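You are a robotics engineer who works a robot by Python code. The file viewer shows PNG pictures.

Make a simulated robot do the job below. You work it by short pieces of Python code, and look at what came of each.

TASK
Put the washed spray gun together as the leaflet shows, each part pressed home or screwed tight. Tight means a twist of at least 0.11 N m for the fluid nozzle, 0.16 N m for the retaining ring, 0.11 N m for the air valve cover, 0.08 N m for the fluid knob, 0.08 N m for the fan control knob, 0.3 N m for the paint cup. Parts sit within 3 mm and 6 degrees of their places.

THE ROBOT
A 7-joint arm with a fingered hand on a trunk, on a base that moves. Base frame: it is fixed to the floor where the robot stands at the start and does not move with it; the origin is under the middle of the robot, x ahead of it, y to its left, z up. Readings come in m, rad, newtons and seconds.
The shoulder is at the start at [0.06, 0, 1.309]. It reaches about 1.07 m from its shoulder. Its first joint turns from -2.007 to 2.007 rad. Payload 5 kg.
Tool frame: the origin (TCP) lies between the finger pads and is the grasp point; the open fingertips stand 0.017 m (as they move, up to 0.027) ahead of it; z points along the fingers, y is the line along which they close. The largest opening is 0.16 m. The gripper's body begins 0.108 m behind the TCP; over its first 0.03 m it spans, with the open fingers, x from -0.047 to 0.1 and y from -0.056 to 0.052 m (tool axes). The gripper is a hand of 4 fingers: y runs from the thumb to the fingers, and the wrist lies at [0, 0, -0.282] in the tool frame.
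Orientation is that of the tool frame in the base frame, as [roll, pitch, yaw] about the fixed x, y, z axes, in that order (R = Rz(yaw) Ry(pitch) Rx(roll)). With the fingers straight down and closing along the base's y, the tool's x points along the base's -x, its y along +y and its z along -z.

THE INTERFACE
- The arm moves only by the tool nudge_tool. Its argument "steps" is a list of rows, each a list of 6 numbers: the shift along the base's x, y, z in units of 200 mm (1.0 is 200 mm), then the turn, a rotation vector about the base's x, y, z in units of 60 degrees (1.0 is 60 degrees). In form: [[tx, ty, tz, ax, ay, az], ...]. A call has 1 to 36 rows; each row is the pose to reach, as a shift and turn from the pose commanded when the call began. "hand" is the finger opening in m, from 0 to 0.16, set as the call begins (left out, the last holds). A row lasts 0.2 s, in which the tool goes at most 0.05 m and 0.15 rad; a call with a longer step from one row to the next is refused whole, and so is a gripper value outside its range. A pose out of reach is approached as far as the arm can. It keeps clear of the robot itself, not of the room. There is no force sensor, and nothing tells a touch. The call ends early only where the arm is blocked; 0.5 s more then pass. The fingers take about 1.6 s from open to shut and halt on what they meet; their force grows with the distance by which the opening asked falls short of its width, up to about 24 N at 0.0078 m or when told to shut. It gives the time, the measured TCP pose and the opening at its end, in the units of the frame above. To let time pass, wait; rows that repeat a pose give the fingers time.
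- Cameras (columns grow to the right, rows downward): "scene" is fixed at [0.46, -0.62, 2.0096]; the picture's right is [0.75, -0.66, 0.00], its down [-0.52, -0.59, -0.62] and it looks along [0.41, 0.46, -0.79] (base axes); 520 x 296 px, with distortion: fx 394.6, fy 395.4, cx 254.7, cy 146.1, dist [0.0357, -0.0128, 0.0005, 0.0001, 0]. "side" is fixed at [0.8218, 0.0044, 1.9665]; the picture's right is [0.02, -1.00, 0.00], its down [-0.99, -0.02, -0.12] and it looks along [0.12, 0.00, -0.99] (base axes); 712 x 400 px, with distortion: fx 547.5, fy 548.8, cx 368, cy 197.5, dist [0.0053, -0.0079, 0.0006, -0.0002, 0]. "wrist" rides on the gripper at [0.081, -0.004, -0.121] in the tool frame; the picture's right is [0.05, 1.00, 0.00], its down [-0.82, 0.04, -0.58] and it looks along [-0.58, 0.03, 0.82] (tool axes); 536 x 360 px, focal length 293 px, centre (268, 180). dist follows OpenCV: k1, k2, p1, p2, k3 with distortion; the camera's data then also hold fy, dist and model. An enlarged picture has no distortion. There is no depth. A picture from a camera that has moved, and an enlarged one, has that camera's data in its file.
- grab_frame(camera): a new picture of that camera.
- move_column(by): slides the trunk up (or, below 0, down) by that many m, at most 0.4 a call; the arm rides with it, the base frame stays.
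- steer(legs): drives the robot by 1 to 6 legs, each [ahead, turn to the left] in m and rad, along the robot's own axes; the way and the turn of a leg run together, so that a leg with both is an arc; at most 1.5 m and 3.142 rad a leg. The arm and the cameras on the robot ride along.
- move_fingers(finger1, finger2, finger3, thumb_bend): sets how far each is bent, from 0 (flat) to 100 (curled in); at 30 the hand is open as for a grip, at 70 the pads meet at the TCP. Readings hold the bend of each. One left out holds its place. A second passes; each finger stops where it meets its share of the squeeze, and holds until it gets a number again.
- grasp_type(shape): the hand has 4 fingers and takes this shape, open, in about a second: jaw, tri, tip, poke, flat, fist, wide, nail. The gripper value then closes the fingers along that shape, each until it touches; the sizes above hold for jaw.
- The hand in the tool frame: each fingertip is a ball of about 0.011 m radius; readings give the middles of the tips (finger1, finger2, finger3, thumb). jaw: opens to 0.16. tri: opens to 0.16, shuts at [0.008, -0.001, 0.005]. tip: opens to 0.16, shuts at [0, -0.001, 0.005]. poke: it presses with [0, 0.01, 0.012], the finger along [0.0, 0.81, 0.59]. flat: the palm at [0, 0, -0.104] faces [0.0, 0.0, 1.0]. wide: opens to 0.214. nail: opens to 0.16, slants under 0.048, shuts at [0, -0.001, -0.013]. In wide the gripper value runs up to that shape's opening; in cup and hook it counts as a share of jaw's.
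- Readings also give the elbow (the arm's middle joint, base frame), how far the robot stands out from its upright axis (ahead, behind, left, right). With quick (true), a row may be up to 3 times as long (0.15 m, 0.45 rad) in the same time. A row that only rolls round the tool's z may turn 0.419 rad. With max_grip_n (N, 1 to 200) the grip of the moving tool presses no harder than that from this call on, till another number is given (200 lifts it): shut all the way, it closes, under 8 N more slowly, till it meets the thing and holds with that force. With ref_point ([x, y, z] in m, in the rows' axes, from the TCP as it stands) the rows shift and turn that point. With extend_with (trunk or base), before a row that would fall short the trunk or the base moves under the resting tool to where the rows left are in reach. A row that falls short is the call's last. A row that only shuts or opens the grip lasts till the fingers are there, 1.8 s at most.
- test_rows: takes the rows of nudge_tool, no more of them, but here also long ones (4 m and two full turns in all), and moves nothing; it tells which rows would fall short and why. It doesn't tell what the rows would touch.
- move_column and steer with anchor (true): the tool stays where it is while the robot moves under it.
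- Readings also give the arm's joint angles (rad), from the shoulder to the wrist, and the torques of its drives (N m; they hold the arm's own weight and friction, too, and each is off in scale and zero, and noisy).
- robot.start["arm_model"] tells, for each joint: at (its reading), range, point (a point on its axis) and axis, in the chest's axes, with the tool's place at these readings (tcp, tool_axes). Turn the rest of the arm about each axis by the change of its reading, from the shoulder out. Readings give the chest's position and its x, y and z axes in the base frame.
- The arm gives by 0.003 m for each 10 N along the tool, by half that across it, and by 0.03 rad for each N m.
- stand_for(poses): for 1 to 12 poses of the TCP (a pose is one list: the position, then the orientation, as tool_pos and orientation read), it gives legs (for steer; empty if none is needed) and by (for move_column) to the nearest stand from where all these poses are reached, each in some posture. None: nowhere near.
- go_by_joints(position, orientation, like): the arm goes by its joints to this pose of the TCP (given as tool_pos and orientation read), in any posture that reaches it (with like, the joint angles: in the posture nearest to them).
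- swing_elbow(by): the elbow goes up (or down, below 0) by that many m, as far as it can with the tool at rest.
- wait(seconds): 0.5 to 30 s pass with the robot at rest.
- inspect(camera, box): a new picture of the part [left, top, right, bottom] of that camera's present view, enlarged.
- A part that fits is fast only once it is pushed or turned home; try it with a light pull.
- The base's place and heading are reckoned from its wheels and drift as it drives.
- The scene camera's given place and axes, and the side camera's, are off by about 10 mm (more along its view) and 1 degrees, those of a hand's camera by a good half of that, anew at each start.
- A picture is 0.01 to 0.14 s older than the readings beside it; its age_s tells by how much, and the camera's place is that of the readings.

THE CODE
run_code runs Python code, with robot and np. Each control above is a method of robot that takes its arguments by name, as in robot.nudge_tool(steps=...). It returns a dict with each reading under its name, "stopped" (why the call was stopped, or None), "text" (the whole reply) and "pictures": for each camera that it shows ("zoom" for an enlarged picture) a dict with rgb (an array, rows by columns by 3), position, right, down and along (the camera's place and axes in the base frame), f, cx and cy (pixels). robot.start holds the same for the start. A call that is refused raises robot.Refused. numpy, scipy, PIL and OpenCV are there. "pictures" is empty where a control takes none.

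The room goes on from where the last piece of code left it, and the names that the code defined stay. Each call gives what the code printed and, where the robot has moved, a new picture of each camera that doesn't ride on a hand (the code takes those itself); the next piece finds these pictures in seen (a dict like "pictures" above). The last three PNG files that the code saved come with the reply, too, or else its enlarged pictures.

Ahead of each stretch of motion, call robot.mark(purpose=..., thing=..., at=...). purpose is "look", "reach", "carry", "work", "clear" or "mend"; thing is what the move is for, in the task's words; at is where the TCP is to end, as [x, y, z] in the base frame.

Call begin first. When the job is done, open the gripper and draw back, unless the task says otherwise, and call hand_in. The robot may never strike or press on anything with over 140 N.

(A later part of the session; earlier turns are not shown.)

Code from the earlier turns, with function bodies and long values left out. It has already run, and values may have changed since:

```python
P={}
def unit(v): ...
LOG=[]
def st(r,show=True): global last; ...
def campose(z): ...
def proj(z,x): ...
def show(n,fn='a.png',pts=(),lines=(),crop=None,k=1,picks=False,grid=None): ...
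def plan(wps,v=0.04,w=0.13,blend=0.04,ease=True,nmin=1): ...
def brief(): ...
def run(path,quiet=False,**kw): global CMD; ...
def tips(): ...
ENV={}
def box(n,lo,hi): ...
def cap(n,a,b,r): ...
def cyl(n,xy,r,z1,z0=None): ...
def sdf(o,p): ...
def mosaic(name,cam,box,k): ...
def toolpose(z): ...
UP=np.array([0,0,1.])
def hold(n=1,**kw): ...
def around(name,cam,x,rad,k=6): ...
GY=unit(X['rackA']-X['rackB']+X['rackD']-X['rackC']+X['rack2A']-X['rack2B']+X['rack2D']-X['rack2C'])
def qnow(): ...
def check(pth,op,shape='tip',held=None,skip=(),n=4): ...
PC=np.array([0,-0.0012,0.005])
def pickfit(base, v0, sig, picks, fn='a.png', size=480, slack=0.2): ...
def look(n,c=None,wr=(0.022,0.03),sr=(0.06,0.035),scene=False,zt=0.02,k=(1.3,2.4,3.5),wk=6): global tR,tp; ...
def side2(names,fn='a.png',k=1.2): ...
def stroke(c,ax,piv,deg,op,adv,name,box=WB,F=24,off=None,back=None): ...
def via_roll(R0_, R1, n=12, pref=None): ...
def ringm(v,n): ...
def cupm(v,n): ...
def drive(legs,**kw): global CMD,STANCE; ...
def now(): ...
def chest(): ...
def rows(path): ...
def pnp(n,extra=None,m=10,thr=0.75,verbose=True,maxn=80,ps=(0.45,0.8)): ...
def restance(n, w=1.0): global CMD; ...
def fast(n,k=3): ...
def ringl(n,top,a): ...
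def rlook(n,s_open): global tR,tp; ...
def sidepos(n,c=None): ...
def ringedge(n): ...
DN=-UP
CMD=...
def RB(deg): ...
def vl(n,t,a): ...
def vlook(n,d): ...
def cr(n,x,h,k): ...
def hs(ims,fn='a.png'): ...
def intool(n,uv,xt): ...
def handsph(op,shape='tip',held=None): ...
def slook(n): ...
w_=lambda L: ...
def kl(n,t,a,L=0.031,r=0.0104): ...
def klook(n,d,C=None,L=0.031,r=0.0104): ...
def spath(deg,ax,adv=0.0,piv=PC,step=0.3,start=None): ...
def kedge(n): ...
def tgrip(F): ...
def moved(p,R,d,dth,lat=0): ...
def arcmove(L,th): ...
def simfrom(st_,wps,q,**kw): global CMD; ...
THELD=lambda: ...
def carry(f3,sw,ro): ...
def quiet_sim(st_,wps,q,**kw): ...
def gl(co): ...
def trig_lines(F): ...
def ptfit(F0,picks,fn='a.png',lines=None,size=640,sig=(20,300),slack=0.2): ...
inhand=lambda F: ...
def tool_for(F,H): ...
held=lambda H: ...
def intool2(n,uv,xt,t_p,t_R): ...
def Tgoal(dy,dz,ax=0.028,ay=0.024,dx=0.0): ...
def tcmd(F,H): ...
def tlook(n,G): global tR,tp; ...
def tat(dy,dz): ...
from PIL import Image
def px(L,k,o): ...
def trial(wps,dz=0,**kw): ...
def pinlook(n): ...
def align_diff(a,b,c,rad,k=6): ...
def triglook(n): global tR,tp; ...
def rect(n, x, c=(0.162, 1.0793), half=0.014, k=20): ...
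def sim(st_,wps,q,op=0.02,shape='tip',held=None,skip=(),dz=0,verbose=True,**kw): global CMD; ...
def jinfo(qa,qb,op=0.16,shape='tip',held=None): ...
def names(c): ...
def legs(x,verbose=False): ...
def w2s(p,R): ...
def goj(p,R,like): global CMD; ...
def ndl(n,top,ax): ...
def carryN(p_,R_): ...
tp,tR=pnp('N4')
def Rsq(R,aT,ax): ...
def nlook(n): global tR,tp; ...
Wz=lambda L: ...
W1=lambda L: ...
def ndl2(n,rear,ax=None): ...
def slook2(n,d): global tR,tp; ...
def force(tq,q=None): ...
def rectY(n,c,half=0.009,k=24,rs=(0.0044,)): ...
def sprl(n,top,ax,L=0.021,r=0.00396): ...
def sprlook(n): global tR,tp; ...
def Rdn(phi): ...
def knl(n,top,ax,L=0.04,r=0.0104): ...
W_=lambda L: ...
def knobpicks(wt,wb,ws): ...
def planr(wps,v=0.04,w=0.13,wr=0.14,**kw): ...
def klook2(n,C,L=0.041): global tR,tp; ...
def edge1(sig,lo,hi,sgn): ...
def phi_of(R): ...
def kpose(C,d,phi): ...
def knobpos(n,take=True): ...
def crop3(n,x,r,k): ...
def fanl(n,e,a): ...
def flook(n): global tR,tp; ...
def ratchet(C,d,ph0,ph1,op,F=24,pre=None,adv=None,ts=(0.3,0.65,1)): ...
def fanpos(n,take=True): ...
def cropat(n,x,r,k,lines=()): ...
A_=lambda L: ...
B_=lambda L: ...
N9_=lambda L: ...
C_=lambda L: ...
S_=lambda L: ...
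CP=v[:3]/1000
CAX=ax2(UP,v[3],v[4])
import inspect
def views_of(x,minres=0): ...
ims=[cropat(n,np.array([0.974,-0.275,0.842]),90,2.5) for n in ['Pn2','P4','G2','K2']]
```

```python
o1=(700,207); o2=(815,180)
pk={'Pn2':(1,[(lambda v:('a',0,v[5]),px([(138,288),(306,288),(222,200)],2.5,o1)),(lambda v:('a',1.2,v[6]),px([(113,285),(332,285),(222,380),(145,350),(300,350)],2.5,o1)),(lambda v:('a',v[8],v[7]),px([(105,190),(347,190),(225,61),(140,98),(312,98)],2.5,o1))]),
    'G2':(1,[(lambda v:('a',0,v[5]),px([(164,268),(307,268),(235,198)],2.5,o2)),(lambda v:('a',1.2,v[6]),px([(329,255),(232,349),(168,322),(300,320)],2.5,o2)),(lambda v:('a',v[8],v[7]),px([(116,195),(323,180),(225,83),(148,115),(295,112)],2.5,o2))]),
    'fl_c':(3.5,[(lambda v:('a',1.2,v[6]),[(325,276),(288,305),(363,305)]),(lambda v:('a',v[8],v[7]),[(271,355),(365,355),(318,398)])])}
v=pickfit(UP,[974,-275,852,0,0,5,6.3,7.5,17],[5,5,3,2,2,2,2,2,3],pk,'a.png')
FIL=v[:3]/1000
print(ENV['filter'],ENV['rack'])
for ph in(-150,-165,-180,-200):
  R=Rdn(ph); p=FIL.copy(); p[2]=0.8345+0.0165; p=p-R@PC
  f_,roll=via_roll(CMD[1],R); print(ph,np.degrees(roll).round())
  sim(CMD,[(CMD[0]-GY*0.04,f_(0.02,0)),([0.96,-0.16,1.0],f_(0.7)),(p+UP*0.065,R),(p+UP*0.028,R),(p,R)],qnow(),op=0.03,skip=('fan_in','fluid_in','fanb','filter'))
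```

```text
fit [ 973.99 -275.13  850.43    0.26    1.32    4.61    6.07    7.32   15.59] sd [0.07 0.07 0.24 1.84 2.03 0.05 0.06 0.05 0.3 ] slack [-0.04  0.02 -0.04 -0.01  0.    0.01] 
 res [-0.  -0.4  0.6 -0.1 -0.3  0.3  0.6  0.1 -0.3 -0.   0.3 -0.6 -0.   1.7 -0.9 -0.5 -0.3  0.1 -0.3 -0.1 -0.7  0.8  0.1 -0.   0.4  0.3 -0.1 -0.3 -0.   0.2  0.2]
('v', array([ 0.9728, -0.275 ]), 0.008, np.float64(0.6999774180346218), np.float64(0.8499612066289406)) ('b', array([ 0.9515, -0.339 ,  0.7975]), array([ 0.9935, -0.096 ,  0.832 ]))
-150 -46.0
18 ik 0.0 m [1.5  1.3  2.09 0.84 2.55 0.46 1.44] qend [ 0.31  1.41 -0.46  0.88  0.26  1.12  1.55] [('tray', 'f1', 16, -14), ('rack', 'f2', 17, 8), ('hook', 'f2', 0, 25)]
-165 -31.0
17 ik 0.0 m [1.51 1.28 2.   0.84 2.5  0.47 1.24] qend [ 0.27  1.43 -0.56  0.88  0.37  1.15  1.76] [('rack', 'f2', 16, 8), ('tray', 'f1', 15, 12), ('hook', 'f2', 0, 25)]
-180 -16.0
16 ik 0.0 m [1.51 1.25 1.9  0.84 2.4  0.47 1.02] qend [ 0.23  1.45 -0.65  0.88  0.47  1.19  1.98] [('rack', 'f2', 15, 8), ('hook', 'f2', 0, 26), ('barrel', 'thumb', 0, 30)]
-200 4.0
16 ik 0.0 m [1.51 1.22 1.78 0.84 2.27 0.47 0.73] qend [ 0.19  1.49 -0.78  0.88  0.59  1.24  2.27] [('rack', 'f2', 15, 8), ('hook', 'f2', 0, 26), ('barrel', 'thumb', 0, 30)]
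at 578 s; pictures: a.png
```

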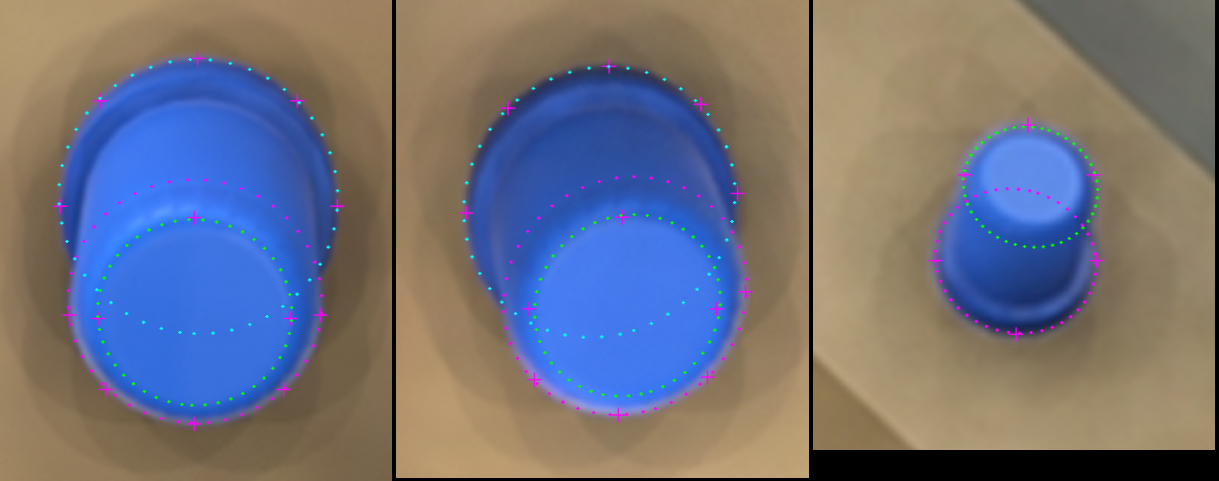

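```python
print([n for n in P if n.startswith('Pn')])
print(robot.start['text'][:1500] if 'text' in robot.start else '')
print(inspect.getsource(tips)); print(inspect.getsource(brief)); 
ims=[]
for n in ['Pn2','Pn3','Pn4']:
    t_p,t_R=toolpose(n); ims.append(cropat(n,t_p+t_R@[0,0,-0.005],[210,170],1.5))
hs(ims,'a.png')
print(type(LOG),len(LOG)); print(LOG[-1] if len(str(LOG[-1]))<1500 else list(LOG[-1].keys()))
```

```text
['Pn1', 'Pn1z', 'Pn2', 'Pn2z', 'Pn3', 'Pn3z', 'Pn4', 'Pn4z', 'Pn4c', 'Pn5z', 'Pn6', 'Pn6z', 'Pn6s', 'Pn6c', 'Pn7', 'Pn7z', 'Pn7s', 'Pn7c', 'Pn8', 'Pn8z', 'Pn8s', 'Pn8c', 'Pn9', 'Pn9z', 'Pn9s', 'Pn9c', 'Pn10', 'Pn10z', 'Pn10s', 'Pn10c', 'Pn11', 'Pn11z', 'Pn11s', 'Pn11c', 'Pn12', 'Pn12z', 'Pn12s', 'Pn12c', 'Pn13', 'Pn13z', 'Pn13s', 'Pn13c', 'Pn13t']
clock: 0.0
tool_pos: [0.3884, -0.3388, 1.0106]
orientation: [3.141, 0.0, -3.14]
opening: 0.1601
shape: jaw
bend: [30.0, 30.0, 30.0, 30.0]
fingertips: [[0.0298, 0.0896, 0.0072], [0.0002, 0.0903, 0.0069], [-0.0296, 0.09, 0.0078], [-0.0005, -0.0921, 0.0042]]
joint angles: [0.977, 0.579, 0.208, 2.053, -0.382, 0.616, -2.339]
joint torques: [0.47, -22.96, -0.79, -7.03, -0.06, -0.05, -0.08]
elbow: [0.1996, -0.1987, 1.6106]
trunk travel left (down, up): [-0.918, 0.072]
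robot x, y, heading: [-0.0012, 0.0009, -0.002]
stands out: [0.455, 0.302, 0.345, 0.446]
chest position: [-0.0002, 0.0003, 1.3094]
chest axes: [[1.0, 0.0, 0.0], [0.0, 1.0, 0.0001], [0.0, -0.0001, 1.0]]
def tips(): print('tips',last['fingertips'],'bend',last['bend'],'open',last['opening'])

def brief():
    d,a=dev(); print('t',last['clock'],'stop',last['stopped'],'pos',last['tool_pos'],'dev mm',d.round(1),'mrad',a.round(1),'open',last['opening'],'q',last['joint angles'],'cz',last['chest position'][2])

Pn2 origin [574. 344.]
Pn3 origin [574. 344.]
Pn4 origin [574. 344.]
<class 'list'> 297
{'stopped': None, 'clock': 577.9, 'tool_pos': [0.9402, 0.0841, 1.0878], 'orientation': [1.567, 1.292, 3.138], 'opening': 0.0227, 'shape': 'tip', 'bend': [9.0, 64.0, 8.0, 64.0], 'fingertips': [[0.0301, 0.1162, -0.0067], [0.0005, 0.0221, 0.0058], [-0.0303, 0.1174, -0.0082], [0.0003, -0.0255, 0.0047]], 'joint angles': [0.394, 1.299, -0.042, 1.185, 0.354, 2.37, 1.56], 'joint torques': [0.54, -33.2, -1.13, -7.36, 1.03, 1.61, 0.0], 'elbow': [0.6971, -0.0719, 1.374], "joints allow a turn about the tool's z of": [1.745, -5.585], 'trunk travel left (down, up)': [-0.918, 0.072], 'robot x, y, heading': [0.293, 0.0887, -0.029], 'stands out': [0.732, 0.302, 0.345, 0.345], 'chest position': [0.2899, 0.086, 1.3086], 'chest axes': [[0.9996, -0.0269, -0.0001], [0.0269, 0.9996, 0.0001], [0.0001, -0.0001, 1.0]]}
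at 578 s; pictures: a.png
```

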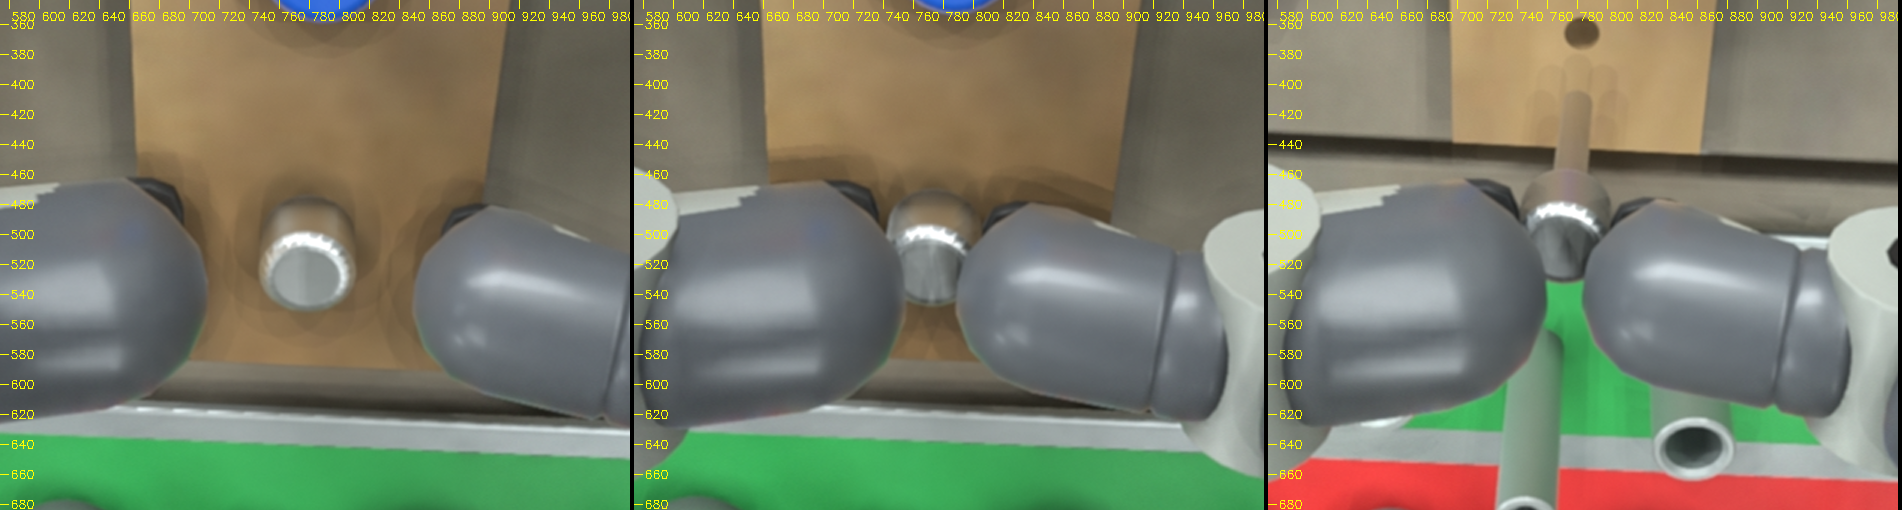

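```python
seenv=set()
for e in LOG:
    if e.get('shape')=='nail':
        k=round(e['opening'],3)
        if k not in seenv: seenv.add(k); print(e['clock'],e['opening'],e['fingertips'],e['bend'],e['tool_pos'])
print(toolpose('Pn2')[0],toolpose('Pn3')[0])
ENV['cupport_']=cap(CP-CAX*0.03,CP-CAX*0.007,0.0083) if False else ENV['cupport']; ENV.pop('cupport_')
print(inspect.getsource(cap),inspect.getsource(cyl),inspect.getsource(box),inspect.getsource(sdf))
for ph in(-180,-200,-220):
  R=Rdn(ph); p=FIL.copy(); p[2]=0.8345; 
  f_,roll=via_roll(CMD[1],R); print(ph,np.degrees(roll).round())
  pa,qs=sim(CMD,[(CMD[0]-GY*0.04,f_(0.02,0)),([0.96,-0.16,1.0],f_(0.7)),(p+UP*0.065,R),(p+UP*0.028,R),(p,R)],qnow(),op=0.03,shape='nail',skip=('fan_in','fluid_in','fanb','filter','rack'))
  for ph2 in(-180,-150,-120,-90,-210,-240,-270):
    R2=Rsq(Rdn(ph2),np.array([0,0,1.]),-CAX); print('   ',ph2,end=' ')
    sim(pa[-1],[(p+UP*0.06,R),([0.95,0.0,1.15],R2),(CP+CAX*0.06,R2),(CP,R2)],qs[-1],op=0.012,shape='nail',skip=('filter','rack','cupport'))
```

```text
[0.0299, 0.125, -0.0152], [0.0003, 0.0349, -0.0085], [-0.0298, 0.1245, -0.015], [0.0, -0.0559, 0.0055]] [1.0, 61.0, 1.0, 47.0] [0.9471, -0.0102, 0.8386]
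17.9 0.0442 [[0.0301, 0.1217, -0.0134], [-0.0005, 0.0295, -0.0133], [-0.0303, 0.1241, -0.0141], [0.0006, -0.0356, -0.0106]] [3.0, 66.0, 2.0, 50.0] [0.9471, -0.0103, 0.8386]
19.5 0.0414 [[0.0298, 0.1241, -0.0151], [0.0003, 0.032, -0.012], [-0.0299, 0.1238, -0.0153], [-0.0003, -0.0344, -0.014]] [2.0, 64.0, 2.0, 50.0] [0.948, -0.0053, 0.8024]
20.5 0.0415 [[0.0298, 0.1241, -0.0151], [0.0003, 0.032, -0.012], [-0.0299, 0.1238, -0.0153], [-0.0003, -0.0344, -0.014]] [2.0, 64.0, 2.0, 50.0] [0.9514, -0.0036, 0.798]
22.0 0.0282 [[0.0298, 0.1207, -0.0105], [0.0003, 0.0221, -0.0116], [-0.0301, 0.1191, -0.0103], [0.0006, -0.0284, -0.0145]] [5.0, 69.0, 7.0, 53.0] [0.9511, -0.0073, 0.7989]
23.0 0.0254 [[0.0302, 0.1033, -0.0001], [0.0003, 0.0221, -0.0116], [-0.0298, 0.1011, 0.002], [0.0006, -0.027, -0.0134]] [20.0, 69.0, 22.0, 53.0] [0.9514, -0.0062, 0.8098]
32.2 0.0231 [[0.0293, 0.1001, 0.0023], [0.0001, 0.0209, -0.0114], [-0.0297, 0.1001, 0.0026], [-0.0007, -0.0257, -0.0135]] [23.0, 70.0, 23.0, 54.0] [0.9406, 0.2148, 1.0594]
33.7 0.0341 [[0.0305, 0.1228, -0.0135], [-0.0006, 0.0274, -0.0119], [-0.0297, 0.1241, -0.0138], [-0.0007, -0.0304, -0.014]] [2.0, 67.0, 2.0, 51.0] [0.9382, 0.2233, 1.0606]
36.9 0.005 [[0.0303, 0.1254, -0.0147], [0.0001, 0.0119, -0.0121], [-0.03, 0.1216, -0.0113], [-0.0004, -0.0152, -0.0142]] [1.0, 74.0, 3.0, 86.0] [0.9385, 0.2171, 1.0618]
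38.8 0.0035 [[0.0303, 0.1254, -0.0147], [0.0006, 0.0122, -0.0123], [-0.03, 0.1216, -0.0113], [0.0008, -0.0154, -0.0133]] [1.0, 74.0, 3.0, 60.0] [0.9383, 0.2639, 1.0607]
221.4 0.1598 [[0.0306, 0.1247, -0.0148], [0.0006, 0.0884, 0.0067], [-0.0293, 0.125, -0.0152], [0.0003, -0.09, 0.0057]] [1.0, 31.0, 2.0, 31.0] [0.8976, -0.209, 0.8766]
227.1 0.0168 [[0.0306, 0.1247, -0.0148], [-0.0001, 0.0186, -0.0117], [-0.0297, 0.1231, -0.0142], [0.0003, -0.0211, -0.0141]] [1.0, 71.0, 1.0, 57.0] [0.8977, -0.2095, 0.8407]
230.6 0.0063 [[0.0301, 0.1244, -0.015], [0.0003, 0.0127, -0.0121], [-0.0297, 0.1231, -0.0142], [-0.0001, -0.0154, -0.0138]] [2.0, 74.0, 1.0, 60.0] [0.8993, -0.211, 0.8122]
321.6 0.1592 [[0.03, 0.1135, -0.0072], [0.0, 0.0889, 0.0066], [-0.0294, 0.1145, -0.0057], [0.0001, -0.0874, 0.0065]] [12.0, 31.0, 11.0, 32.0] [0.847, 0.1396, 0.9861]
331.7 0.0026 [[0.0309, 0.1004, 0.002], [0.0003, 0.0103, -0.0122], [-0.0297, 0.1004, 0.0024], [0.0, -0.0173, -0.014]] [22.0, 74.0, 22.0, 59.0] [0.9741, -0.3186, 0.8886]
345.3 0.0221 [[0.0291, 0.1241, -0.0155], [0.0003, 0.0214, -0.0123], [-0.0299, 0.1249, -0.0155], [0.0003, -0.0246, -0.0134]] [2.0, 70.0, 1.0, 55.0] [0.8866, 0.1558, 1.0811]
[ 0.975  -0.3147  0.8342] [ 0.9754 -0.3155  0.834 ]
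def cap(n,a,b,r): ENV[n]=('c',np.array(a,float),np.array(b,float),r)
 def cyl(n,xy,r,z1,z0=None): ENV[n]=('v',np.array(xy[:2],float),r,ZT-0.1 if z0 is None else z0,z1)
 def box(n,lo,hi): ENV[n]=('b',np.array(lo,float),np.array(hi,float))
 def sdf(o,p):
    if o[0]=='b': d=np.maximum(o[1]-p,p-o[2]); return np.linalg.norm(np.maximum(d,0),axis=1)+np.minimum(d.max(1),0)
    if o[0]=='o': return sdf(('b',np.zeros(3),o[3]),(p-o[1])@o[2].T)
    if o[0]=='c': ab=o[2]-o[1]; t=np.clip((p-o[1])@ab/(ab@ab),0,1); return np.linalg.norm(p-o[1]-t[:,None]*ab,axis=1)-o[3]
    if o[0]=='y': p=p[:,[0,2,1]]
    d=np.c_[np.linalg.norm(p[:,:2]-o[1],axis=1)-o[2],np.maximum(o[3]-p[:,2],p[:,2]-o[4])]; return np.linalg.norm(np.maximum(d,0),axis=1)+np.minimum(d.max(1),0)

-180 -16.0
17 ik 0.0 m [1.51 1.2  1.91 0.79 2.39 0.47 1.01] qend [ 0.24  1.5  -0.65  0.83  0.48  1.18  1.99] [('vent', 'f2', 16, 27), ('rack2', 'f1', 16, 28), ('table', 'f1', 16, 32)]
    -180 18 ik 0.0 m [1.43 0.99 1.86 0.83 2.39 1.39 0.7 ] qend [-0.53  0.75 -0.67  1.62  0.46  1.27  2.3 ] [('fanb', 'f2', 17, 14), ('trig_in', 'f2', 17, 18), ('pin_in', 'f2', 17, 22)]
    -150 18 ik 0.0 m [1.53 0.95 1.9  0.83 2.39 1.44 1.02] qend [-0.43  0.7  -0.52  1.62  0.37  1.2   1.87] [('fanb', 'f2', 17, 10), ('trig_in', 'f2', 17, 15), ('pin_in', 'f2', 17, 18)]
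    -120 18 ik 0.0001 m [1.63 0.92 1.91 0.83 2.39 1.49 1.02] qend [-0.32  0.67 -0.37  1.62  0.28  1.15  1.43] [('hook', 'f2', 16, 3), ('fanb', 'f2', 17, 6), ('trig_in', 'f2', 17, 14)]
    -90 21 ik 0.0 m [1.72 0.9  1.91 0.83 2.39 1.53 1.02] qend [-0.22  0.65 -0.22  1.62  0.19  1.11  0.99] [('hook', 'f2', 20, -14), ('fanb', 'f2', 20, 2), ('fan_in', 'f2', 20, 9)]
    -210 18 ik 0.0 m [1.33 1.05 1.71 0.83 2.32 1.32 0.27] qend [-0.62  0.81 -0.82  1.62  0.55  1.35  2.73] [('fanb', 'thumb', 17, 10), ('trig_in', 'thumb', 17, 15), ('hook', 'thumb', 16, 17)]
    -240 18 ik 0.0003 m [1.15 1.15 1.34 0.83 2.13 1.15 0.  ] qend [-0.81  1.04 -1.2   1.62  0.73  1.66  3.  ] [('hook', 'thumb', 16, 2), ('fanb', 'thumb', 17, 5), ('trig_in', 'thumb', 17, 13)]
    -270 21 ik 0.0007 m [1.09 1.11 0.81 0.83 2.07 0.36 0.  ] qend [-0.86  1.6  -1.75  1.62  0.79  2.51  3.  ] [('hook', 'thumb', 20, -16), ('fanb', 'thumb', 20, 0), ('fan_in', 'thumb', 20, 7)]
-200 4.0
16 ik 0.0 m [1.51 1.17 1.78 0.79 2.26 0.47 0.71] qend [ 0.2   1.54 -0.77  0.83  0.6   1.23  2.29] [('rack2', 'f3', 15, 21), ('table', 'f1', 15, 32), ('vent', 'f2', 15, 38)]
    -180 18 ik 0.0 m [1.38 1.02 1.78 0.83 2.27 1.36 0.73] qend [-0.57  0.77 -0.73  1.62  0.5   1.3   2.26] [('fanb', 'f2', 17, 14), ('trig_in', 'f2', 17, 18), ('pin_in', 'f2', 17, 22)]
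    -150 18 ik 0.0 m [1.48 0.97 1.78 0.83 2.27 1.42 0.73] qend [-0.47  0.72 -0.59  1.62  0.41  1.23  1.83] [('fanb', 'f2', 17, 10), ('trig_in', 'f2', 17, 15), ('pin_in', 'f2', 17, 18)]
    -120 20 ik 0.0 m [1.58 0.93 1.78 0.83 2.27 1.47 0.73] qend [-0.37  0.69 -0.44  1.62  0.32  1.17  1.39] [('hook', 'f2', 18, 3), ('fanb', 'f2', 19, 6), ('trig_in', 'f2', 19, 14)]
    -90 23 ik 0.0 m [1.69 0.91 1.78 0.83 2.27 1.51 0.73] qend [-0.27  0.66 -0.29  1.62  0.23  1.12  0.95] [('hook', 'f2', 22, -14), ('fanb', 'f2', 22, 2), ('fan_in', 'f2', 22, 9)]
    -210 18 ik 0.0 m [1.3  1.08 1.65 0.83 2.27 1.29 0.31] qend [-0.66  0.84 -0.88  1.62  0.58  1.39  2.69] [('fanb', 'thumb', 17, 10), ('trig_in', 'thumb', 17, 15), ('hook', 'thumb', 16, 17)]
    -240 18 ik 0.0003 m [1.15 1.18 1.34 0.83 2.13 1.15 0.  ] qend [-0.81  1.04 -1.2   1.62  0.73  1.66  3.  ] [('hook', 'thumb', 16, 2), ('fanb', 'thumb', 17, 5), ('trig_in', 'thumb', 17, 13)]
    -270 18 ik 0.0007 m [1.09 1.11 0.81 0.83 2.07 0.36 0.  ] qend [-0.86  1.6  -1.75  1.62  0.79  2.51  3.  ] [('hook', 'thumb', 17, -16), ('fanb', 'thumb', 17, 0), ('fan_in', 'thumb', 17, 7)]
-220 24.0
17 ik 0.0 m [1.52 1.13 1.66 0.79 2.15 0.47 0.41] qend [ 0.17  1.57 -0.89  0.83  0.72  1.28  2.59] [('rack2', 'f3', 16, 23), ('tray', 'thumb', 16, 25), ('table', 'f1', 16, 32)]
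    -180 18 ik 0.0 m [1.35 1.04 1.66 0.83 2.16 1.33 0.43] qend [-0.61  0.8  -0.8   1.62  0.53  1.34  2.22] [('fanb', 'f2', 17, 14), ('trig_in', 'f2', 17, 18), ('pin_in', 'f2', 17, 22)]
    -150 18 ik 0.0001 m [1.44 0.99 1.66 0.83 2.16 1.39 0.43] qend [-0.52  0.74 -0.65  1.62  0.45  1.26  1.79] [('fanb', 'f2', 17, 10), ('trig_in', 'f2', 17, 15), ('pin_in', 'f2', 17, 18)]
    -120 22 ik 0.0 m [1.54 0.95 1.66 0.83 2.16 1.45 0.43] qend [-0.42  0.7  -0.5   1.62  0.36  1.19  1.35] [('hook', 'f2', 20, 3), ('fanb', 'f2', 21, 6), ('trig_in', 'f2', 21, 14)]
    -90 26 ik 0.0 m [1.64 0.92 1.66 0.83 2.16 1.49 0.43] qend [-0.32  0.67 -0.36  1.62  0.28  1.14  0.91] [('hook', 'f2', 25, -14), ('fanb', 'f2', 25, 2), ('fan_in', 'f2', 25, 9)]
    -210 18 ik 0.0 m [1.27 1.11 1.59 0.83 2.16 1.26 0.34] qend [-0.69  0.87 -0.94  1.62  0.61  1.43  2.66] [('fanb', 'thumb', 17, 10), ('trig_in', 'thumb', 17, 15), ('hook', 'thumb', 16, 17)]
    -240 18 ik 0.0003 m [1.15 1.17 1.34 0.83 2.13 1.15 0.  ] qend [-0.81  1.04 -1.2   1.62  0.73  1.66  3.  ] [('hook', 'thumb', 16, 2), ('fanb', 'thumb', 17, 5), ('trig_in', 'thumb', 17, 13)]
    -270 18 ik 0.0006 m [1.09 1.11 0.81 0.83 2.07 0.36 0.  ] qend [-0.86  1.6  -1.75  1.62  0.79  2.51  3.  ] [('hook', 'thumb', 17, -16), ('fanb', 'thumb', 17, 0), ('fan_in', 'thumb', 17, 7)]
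at 578 s; pictures: none, as the robot has not moved
```

```python
aF=unit(np.array([0,0.0018,0.0345]))   # guess, replaced below
# level both pads: thumb pad lies 1.8 mm behind finger pad
aT=unit(np.array([0,-1.8/34.5,1.0]))
RF=Rsq(Rdn(-180),aT,DN)
PN2=np.array([0,-0.0012,-0.013])
pF=FIL.copy(); pF[2]=0.8345+0.0118; pF=pF-RF@PN2
print(pF,(RF@np.array([0,0.016,-0.0121]))[2],(RF@np.array([0,-0.0185,-0.0139]))[2])
f_,roll=via_roll(CMD[1],RF)
pth=plan([(CMD[0]-GY*0.04,f_(0.02,0)),([0.96,-0.16,1.0],f_(0.7)),(pF+UP*0.055,RF)])
if check(pth,0.024,'tip',skip=('fan_in','fluid_in')):
    robot.mark(purpose='reach',thing='paint filter',at=list(pF))
    run(pth)
    st(robot.grasp_type(shape='nail'),False)
    pth=plan([(pF+UP*0.024,RF)],v=0.006)
    run(pth,hand=0.026,max_grip_n=8); tips()
    look('Fl1',c=FIL,wr=(0.03,0.03),sr=None)
```

```text
[ 0.9721 -0.2751  0.8334] 0.012917213472367505 0.012917213472402067
15 every row is in reach ik 0.0 minmargin [1.51 1.28 1.91 0.8  2.51 0.47 1.01] qend [ 0.23  1.42 -0.66  0.84  0.36  1.3   2.  ]
   [('filter', 'thumb', 14, 24), ('hook', 'f2', 0, 24), ('barrel', 'thumb', 0, 28), ('fanb', 'thumb', 0, 32)]
t 581.4 stop None pos [0.9702, -0.2784, 0.888] dev mm [-0.3  0.2 -0.4] mrad [5.  2.5 2.7] open 0.0235 q [0.25, 1.415, -0.621, 0.836, 0.321, 1.295, 2.004] cz 1.3088
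t 584.2 stop None pos [0.9696, -0.2781, 0.857] dev mm [-0.9  0.5 -0.4] mrad [ 5.  -0.5  1.7] open 0.0558 q [0.265, 1.478, -0.614, 0.778, 0.333, 1.274, 2.026] cz 1.3088
tips [[0.0296, 0.125, -0.0157], [0.0003, 0.0303, -0.0099], [-0.0303, 0.1253, -0.0149], [-0.0006, -0.0503, 0.0039]] bend [1.0, 65.0, 1.0, 51.0] open 0.0558
Fl1 matches 73 vis-meas [ 1.01 -0.26  0.46  0.22  0.61  0.74] vis-cmd [-0.13 -0.28  0.98] [4.1 0.6 3.5]
at 585 s; pictures: scene, side, z.png, a.png
```

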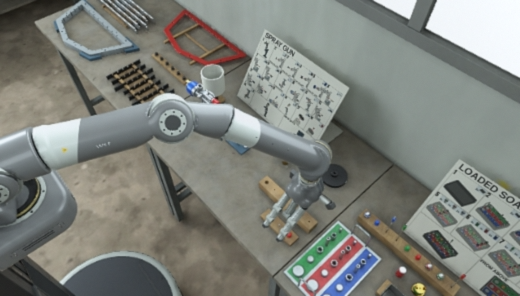

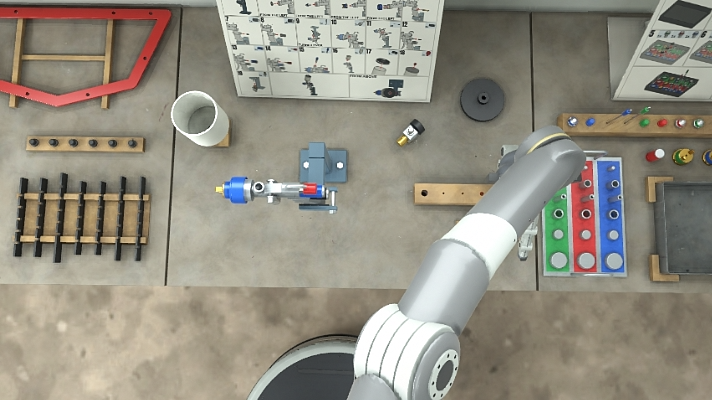

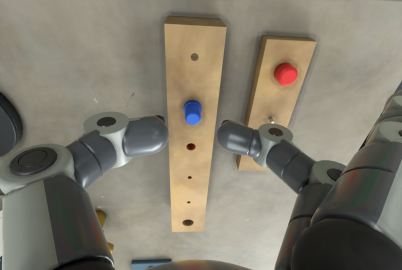

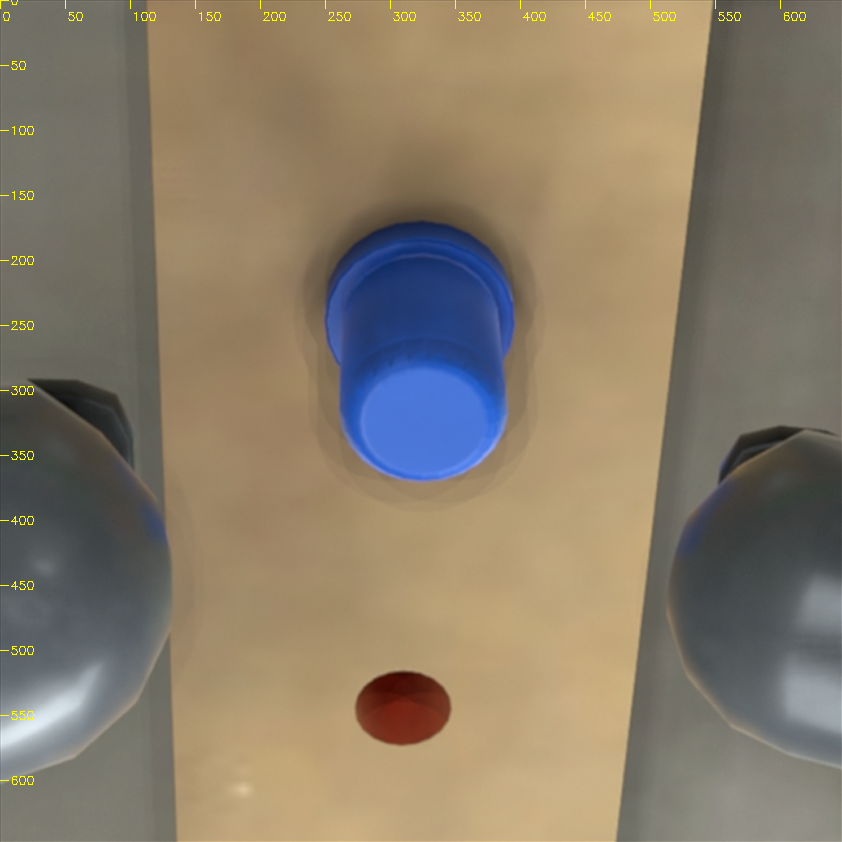

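```python
pk['Fl1z']=(1.3,[(lambda v:('a',0,v[5]),[(360,418),(487,418),(423,366)]),(lambda v:('a',1.2,v[6]),[(507,400),(423,481),(360,455),(488,453)]),(lambda v:('a',v[8],v[7]),[(325,320),(514,315),(420,221),(352,250),(488,248)])])
v=pickfit(UP,[974,-275,850.5,0,0,4.6,6.1,7.3,15.6],[5,5,3,1,1,2,2,2,3],pk,'a.png',size=380)
FIL=v[:3]/1000
pF=FIL.copy(); pF[2]=0.8345+0.0118; pF=pF-RF@PN2
tgt=CMD[0]+(pF-tp); print(pF,tgt,CMD[0])
run(plan([(tgt+UP*0.012,RF),(tgt,RF)],v=0.008,blend=0.005)); tips()
look('Fl2',c=FIL,wr=(0.025,0.025),sr=None)
print((tp-pF)*1000, tR.T@(FIL-tp)*1000)
```

```text
fit [ 973.99 -275.15  850.58    0.35    0.56    4.54    6.      7.3    15.97] sd [0.05 0.06 0.16 0.97 1.04 0.04 0.04 0.03 0.17] slack [-0.04  0.02 -0.03  0.   -0.   -0.02 -0.01 -0.01] 
 res [ 0.4  0.   1.7  0.4  0.1  0.2  0.7  0.1 -0.   0.2  0.1 -0.7 -0.1  2.3 -0.7  0.2 -0.1  0.2  0.1  0.  -0.6  1.1 -0.1 -0.2  0.3  0.2  0.  -0.3 -0.   0.3  0.1
  0.1 -0.8 -1.3 -0.   0.3 -0.8 -0.8 -0.  -0.   1.5 -1.3  0.2]
[ 0.9721 -0.2752  0.8334] [ 0.9723 -0.2749  0.8324] [ 0.9721 -0.2751  0.8574]
t 586.3 stop None pos [0.9698, -0.2782, 0.8324] dev mm [-0.8  0.1  0. ] mrad [ 3.  -0.5  1.7] open 0.0268 q [0.281, 1.532, -0.609, 0.724, 0.342, 1.262, 2.046] cz 1.3088
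tips [[0.03, 0.1229, -0.0125], [0.0, 0.0242, -0.0117], [-0.0303, 0.1253, -0.0149], [-0.0002, -0.0259, -0.0139]] bend [2.0, 69.0, 2.0, 54.0] open 0.0268
Fl2 matches 40 vis-meas [0.28 0.12 0.34 0.14 0.64 0.64] vis-cmd [-0.21  0.02  1.01] [3.8 1.  3.7]
[-0.0791  0.3045  0.0238] [  0.2463  -1.0393 -17.2577]
at 586 s; pictures: scene, side, z.png, a.png
```

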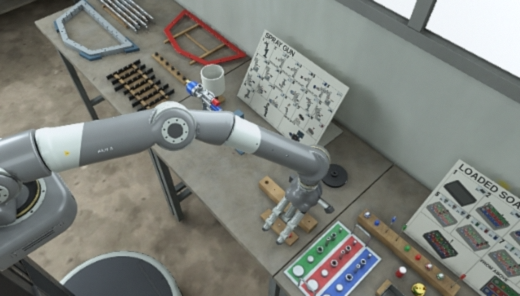

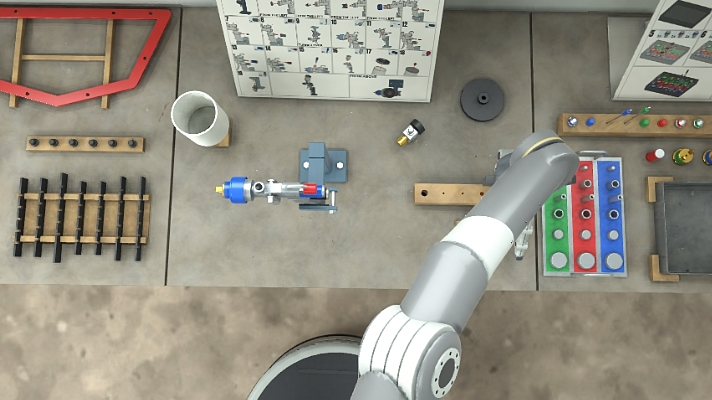

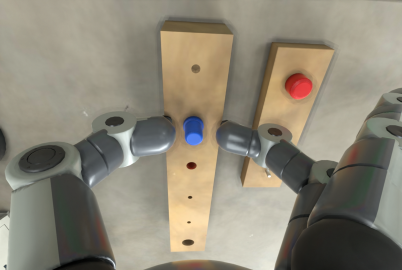

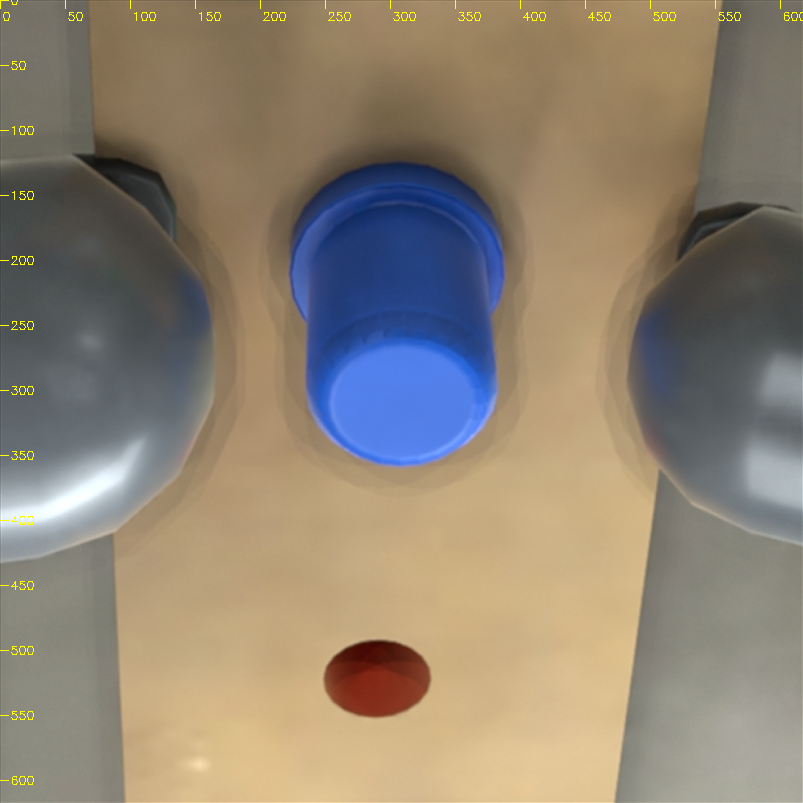

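```python
hold(1,hand=0.0,max_grip_n=10); tips()
look('Fl3',c=FIL,wr=(0.025,0.025),sr=None)
```

```text
t 588.0 stop None pos [0.9699, -0.2782, 0.8322] dev mm [-0.7  0.1 -0.2] mrad [ 3.  -0.5  1.7] open 0.0082 q [0.281, 1.534, -0.609, 0.723, 0.342, 1.262, 2.047] cz 1.3088
tips [[0.0304, 0.1114, -0.0037], [0.0, 0.0119, -0.0118], [-0.0303, 0.1138, -0.0064], [-0.0001, -0.0182, -0.0151]] bend [12.0, 74.0, 11.0, 58.0] open 0.0082
Fl3 matches 35 vis-meas [ 0.16  0.11  0.37  0.06 -0.21  0.23] vis-cmd [-0.27  0.03  0.84] [3.8 0.  3.2]
at 588 s; pictures: scene, side, z.png, a.png
```

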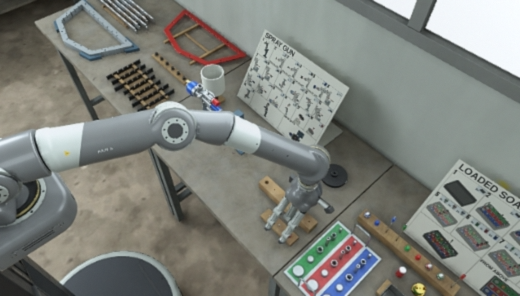

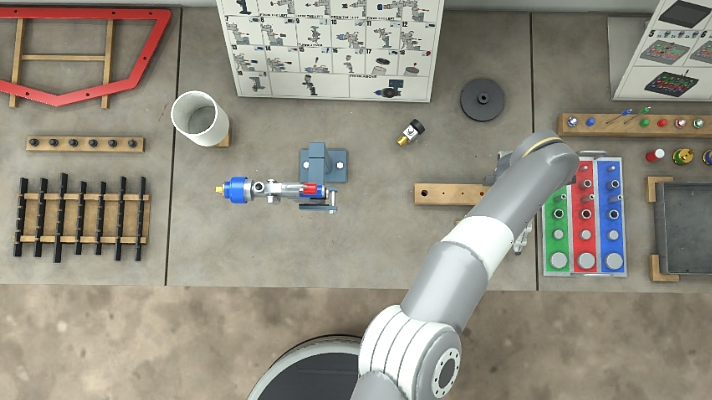

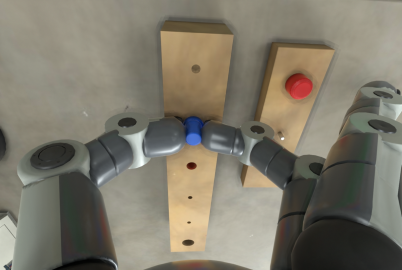

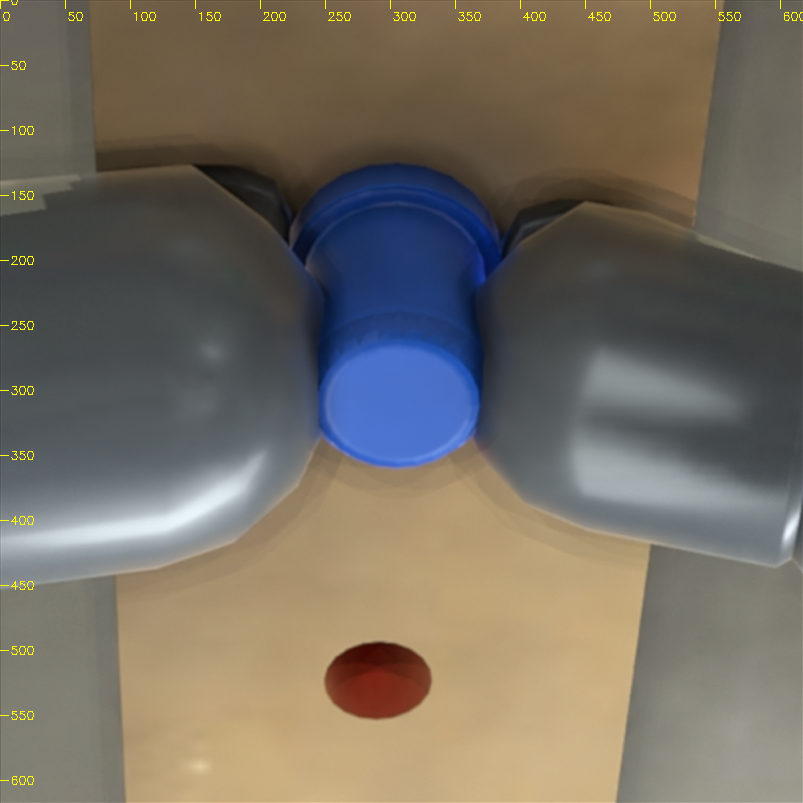

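```python
ENV.pop('filter',None)
aT=tR.T@DN
RC=Rsq(Rdn(-180),aT,-CAX)
ftop=tR.T@(FIL-tp); print(aT,ftop)
pH=CP+CAX*(0.016+0.036)-RC@ftop
p0=CMD[0].copy()
pth=plan([(p0+UP*0.012,RF)],v=0.006,ease=False)+plan([(p0+UP*0.012,RF)],v=0.01)[:0]
sv=CMD; CMD=list(pth[-1]); pth+=plan([(p0+UP*0.07,RF),([0.95,0.02,1.15],RC),(pH+CAX*0.02,RC),(pH,RC)],v=0.04); CMD=sv
print([np.round(np.linalg.norm(pth[i+1][0]-pth[i][0])*1000) for i in range(len(pth)-1)])
if check(pth,0.01,'nail',skip=('rack',)):
    robot.mark(purpose='carry',thing='paint filter',at=list(pH))
    run(pth); tips()
    look('Fl4',c=CP+CAX*0.025,wr=(0.025,0.04),sr=(0.05,0.05),scene=True)
```

```text
[ 0.0038 -0.0521  0.9986] [ 0.0002 -0.0011 -0.0174]
[np.float64(4.0), np.float64(4.0), np.float64(19.0), np.float64(38.0), np.float64(38.0), np.float64(38.0), np.float64(38.0), np.float64(38.0), np.float64(38.0), np.float64(38.0), np.float64(38.0), np.float64(38.0), np.float64(38.0), np.float64(38.0), np.float64(38.0), np.float64(38.0), np.float64(38.0), np.float64(28.0), np.float64(11.0)]
20 every row is in reach ik 0.0 minmargin [1.49 1.01 1.94 0.7  2.52 1.34 0.68] qend [-0.46  0.71 -0.61  1.55  0.31  1.39  2.32]
   [('hook', 'thumb', 19, 31), ('vent', 'f1', 0, 34), ('rack2', 'f1', 0, 35), ('cupport', 'thumb', 19, 36)]
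t 592.5 stop None pos [0.9383, 0.1661, 1.1369] dev mm [-1.3  1.1 -0.5] mrad [-2.4  1.   0.5] open 0.0076 q [-0.469, 0.714, -0.62, 1.541, 0.309, 1.395, 2.325] cz 1.3088
tips [[0.0294, 0.1079, -0.0002], [0.0, 0.0119, -0.0118], [-0.0302, 0.0939, 0.0038], [-0.0001, -0.0182, -0.0151]] bend [15.0, 74.0, 27.0, 58.0] open 0.0076
Fl4 matches 49 vis-meas [ 0.53 -0.4   0.06 -0.96  0.34 -1.45] vis-cmd [ 0.09 -0.05  0.16] [-2.6  2.6 -0.1]
at 593 s; pictures: scene, side, a.png, b.png, c.png
```

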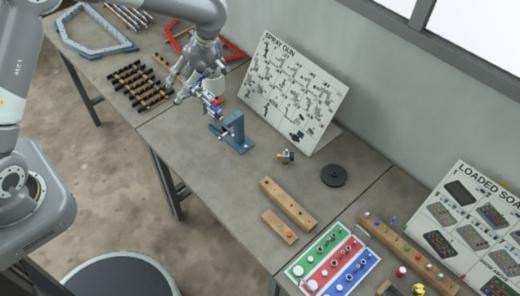

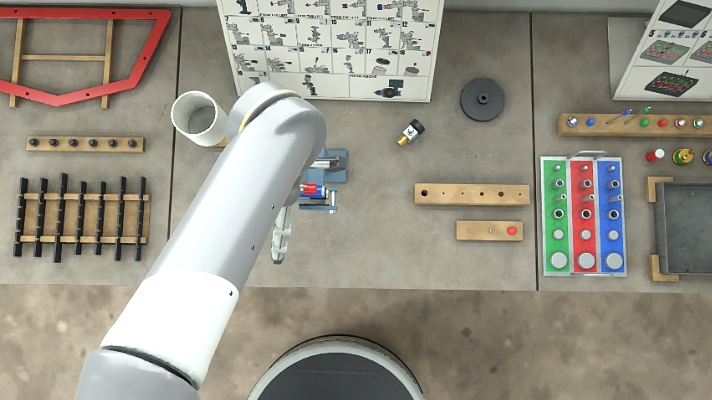

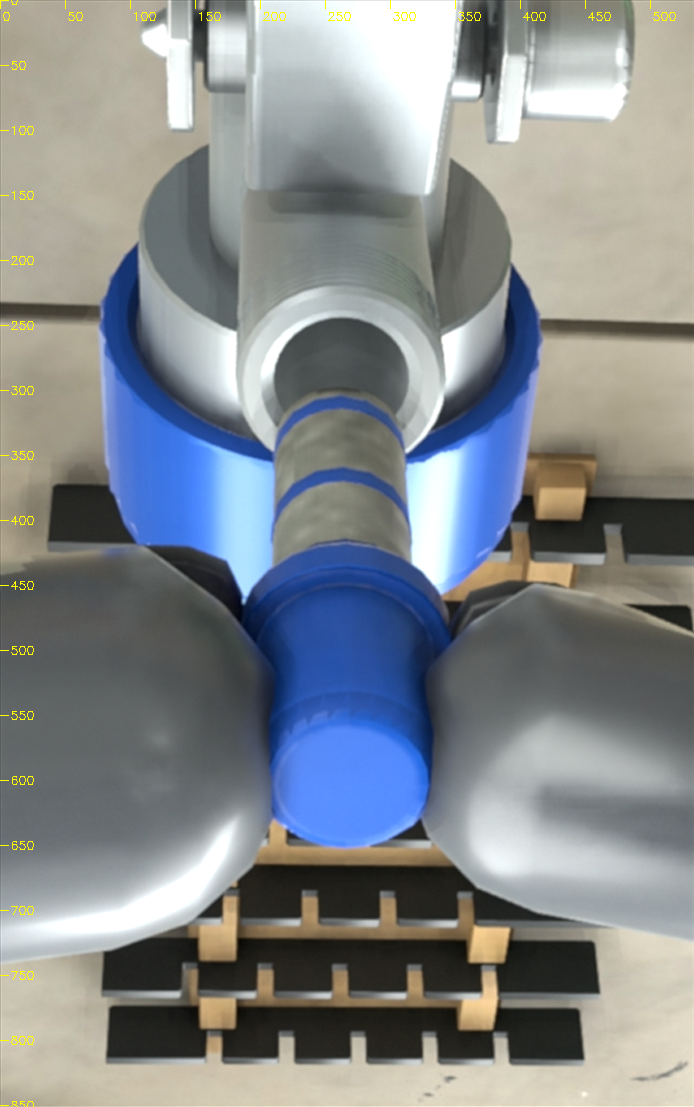

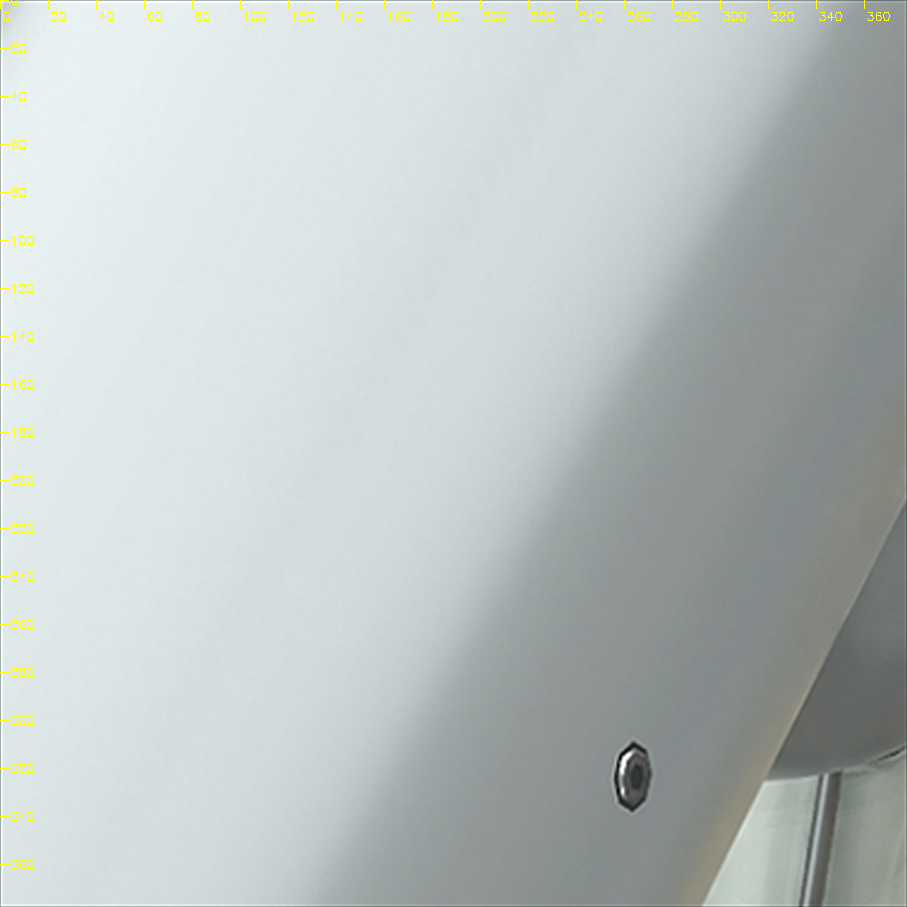

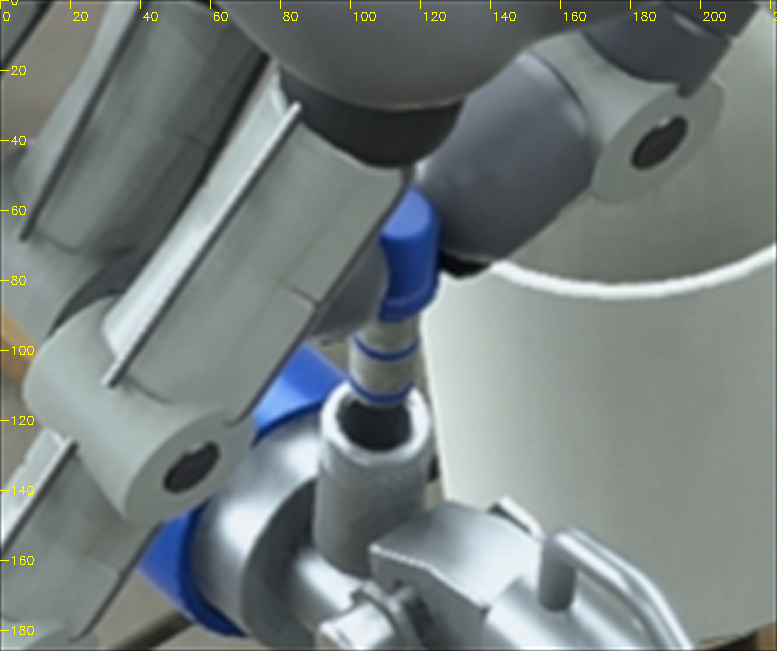

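```python
show('Fl4z','a.png',crop=(160,190,370,480),k=3.5,grid=20)
show('Fl4c','b.png',crop=(80,45,135,150),k=9,grid=10)
```

```text
at 593 s; pictures: a.png, b.png
```

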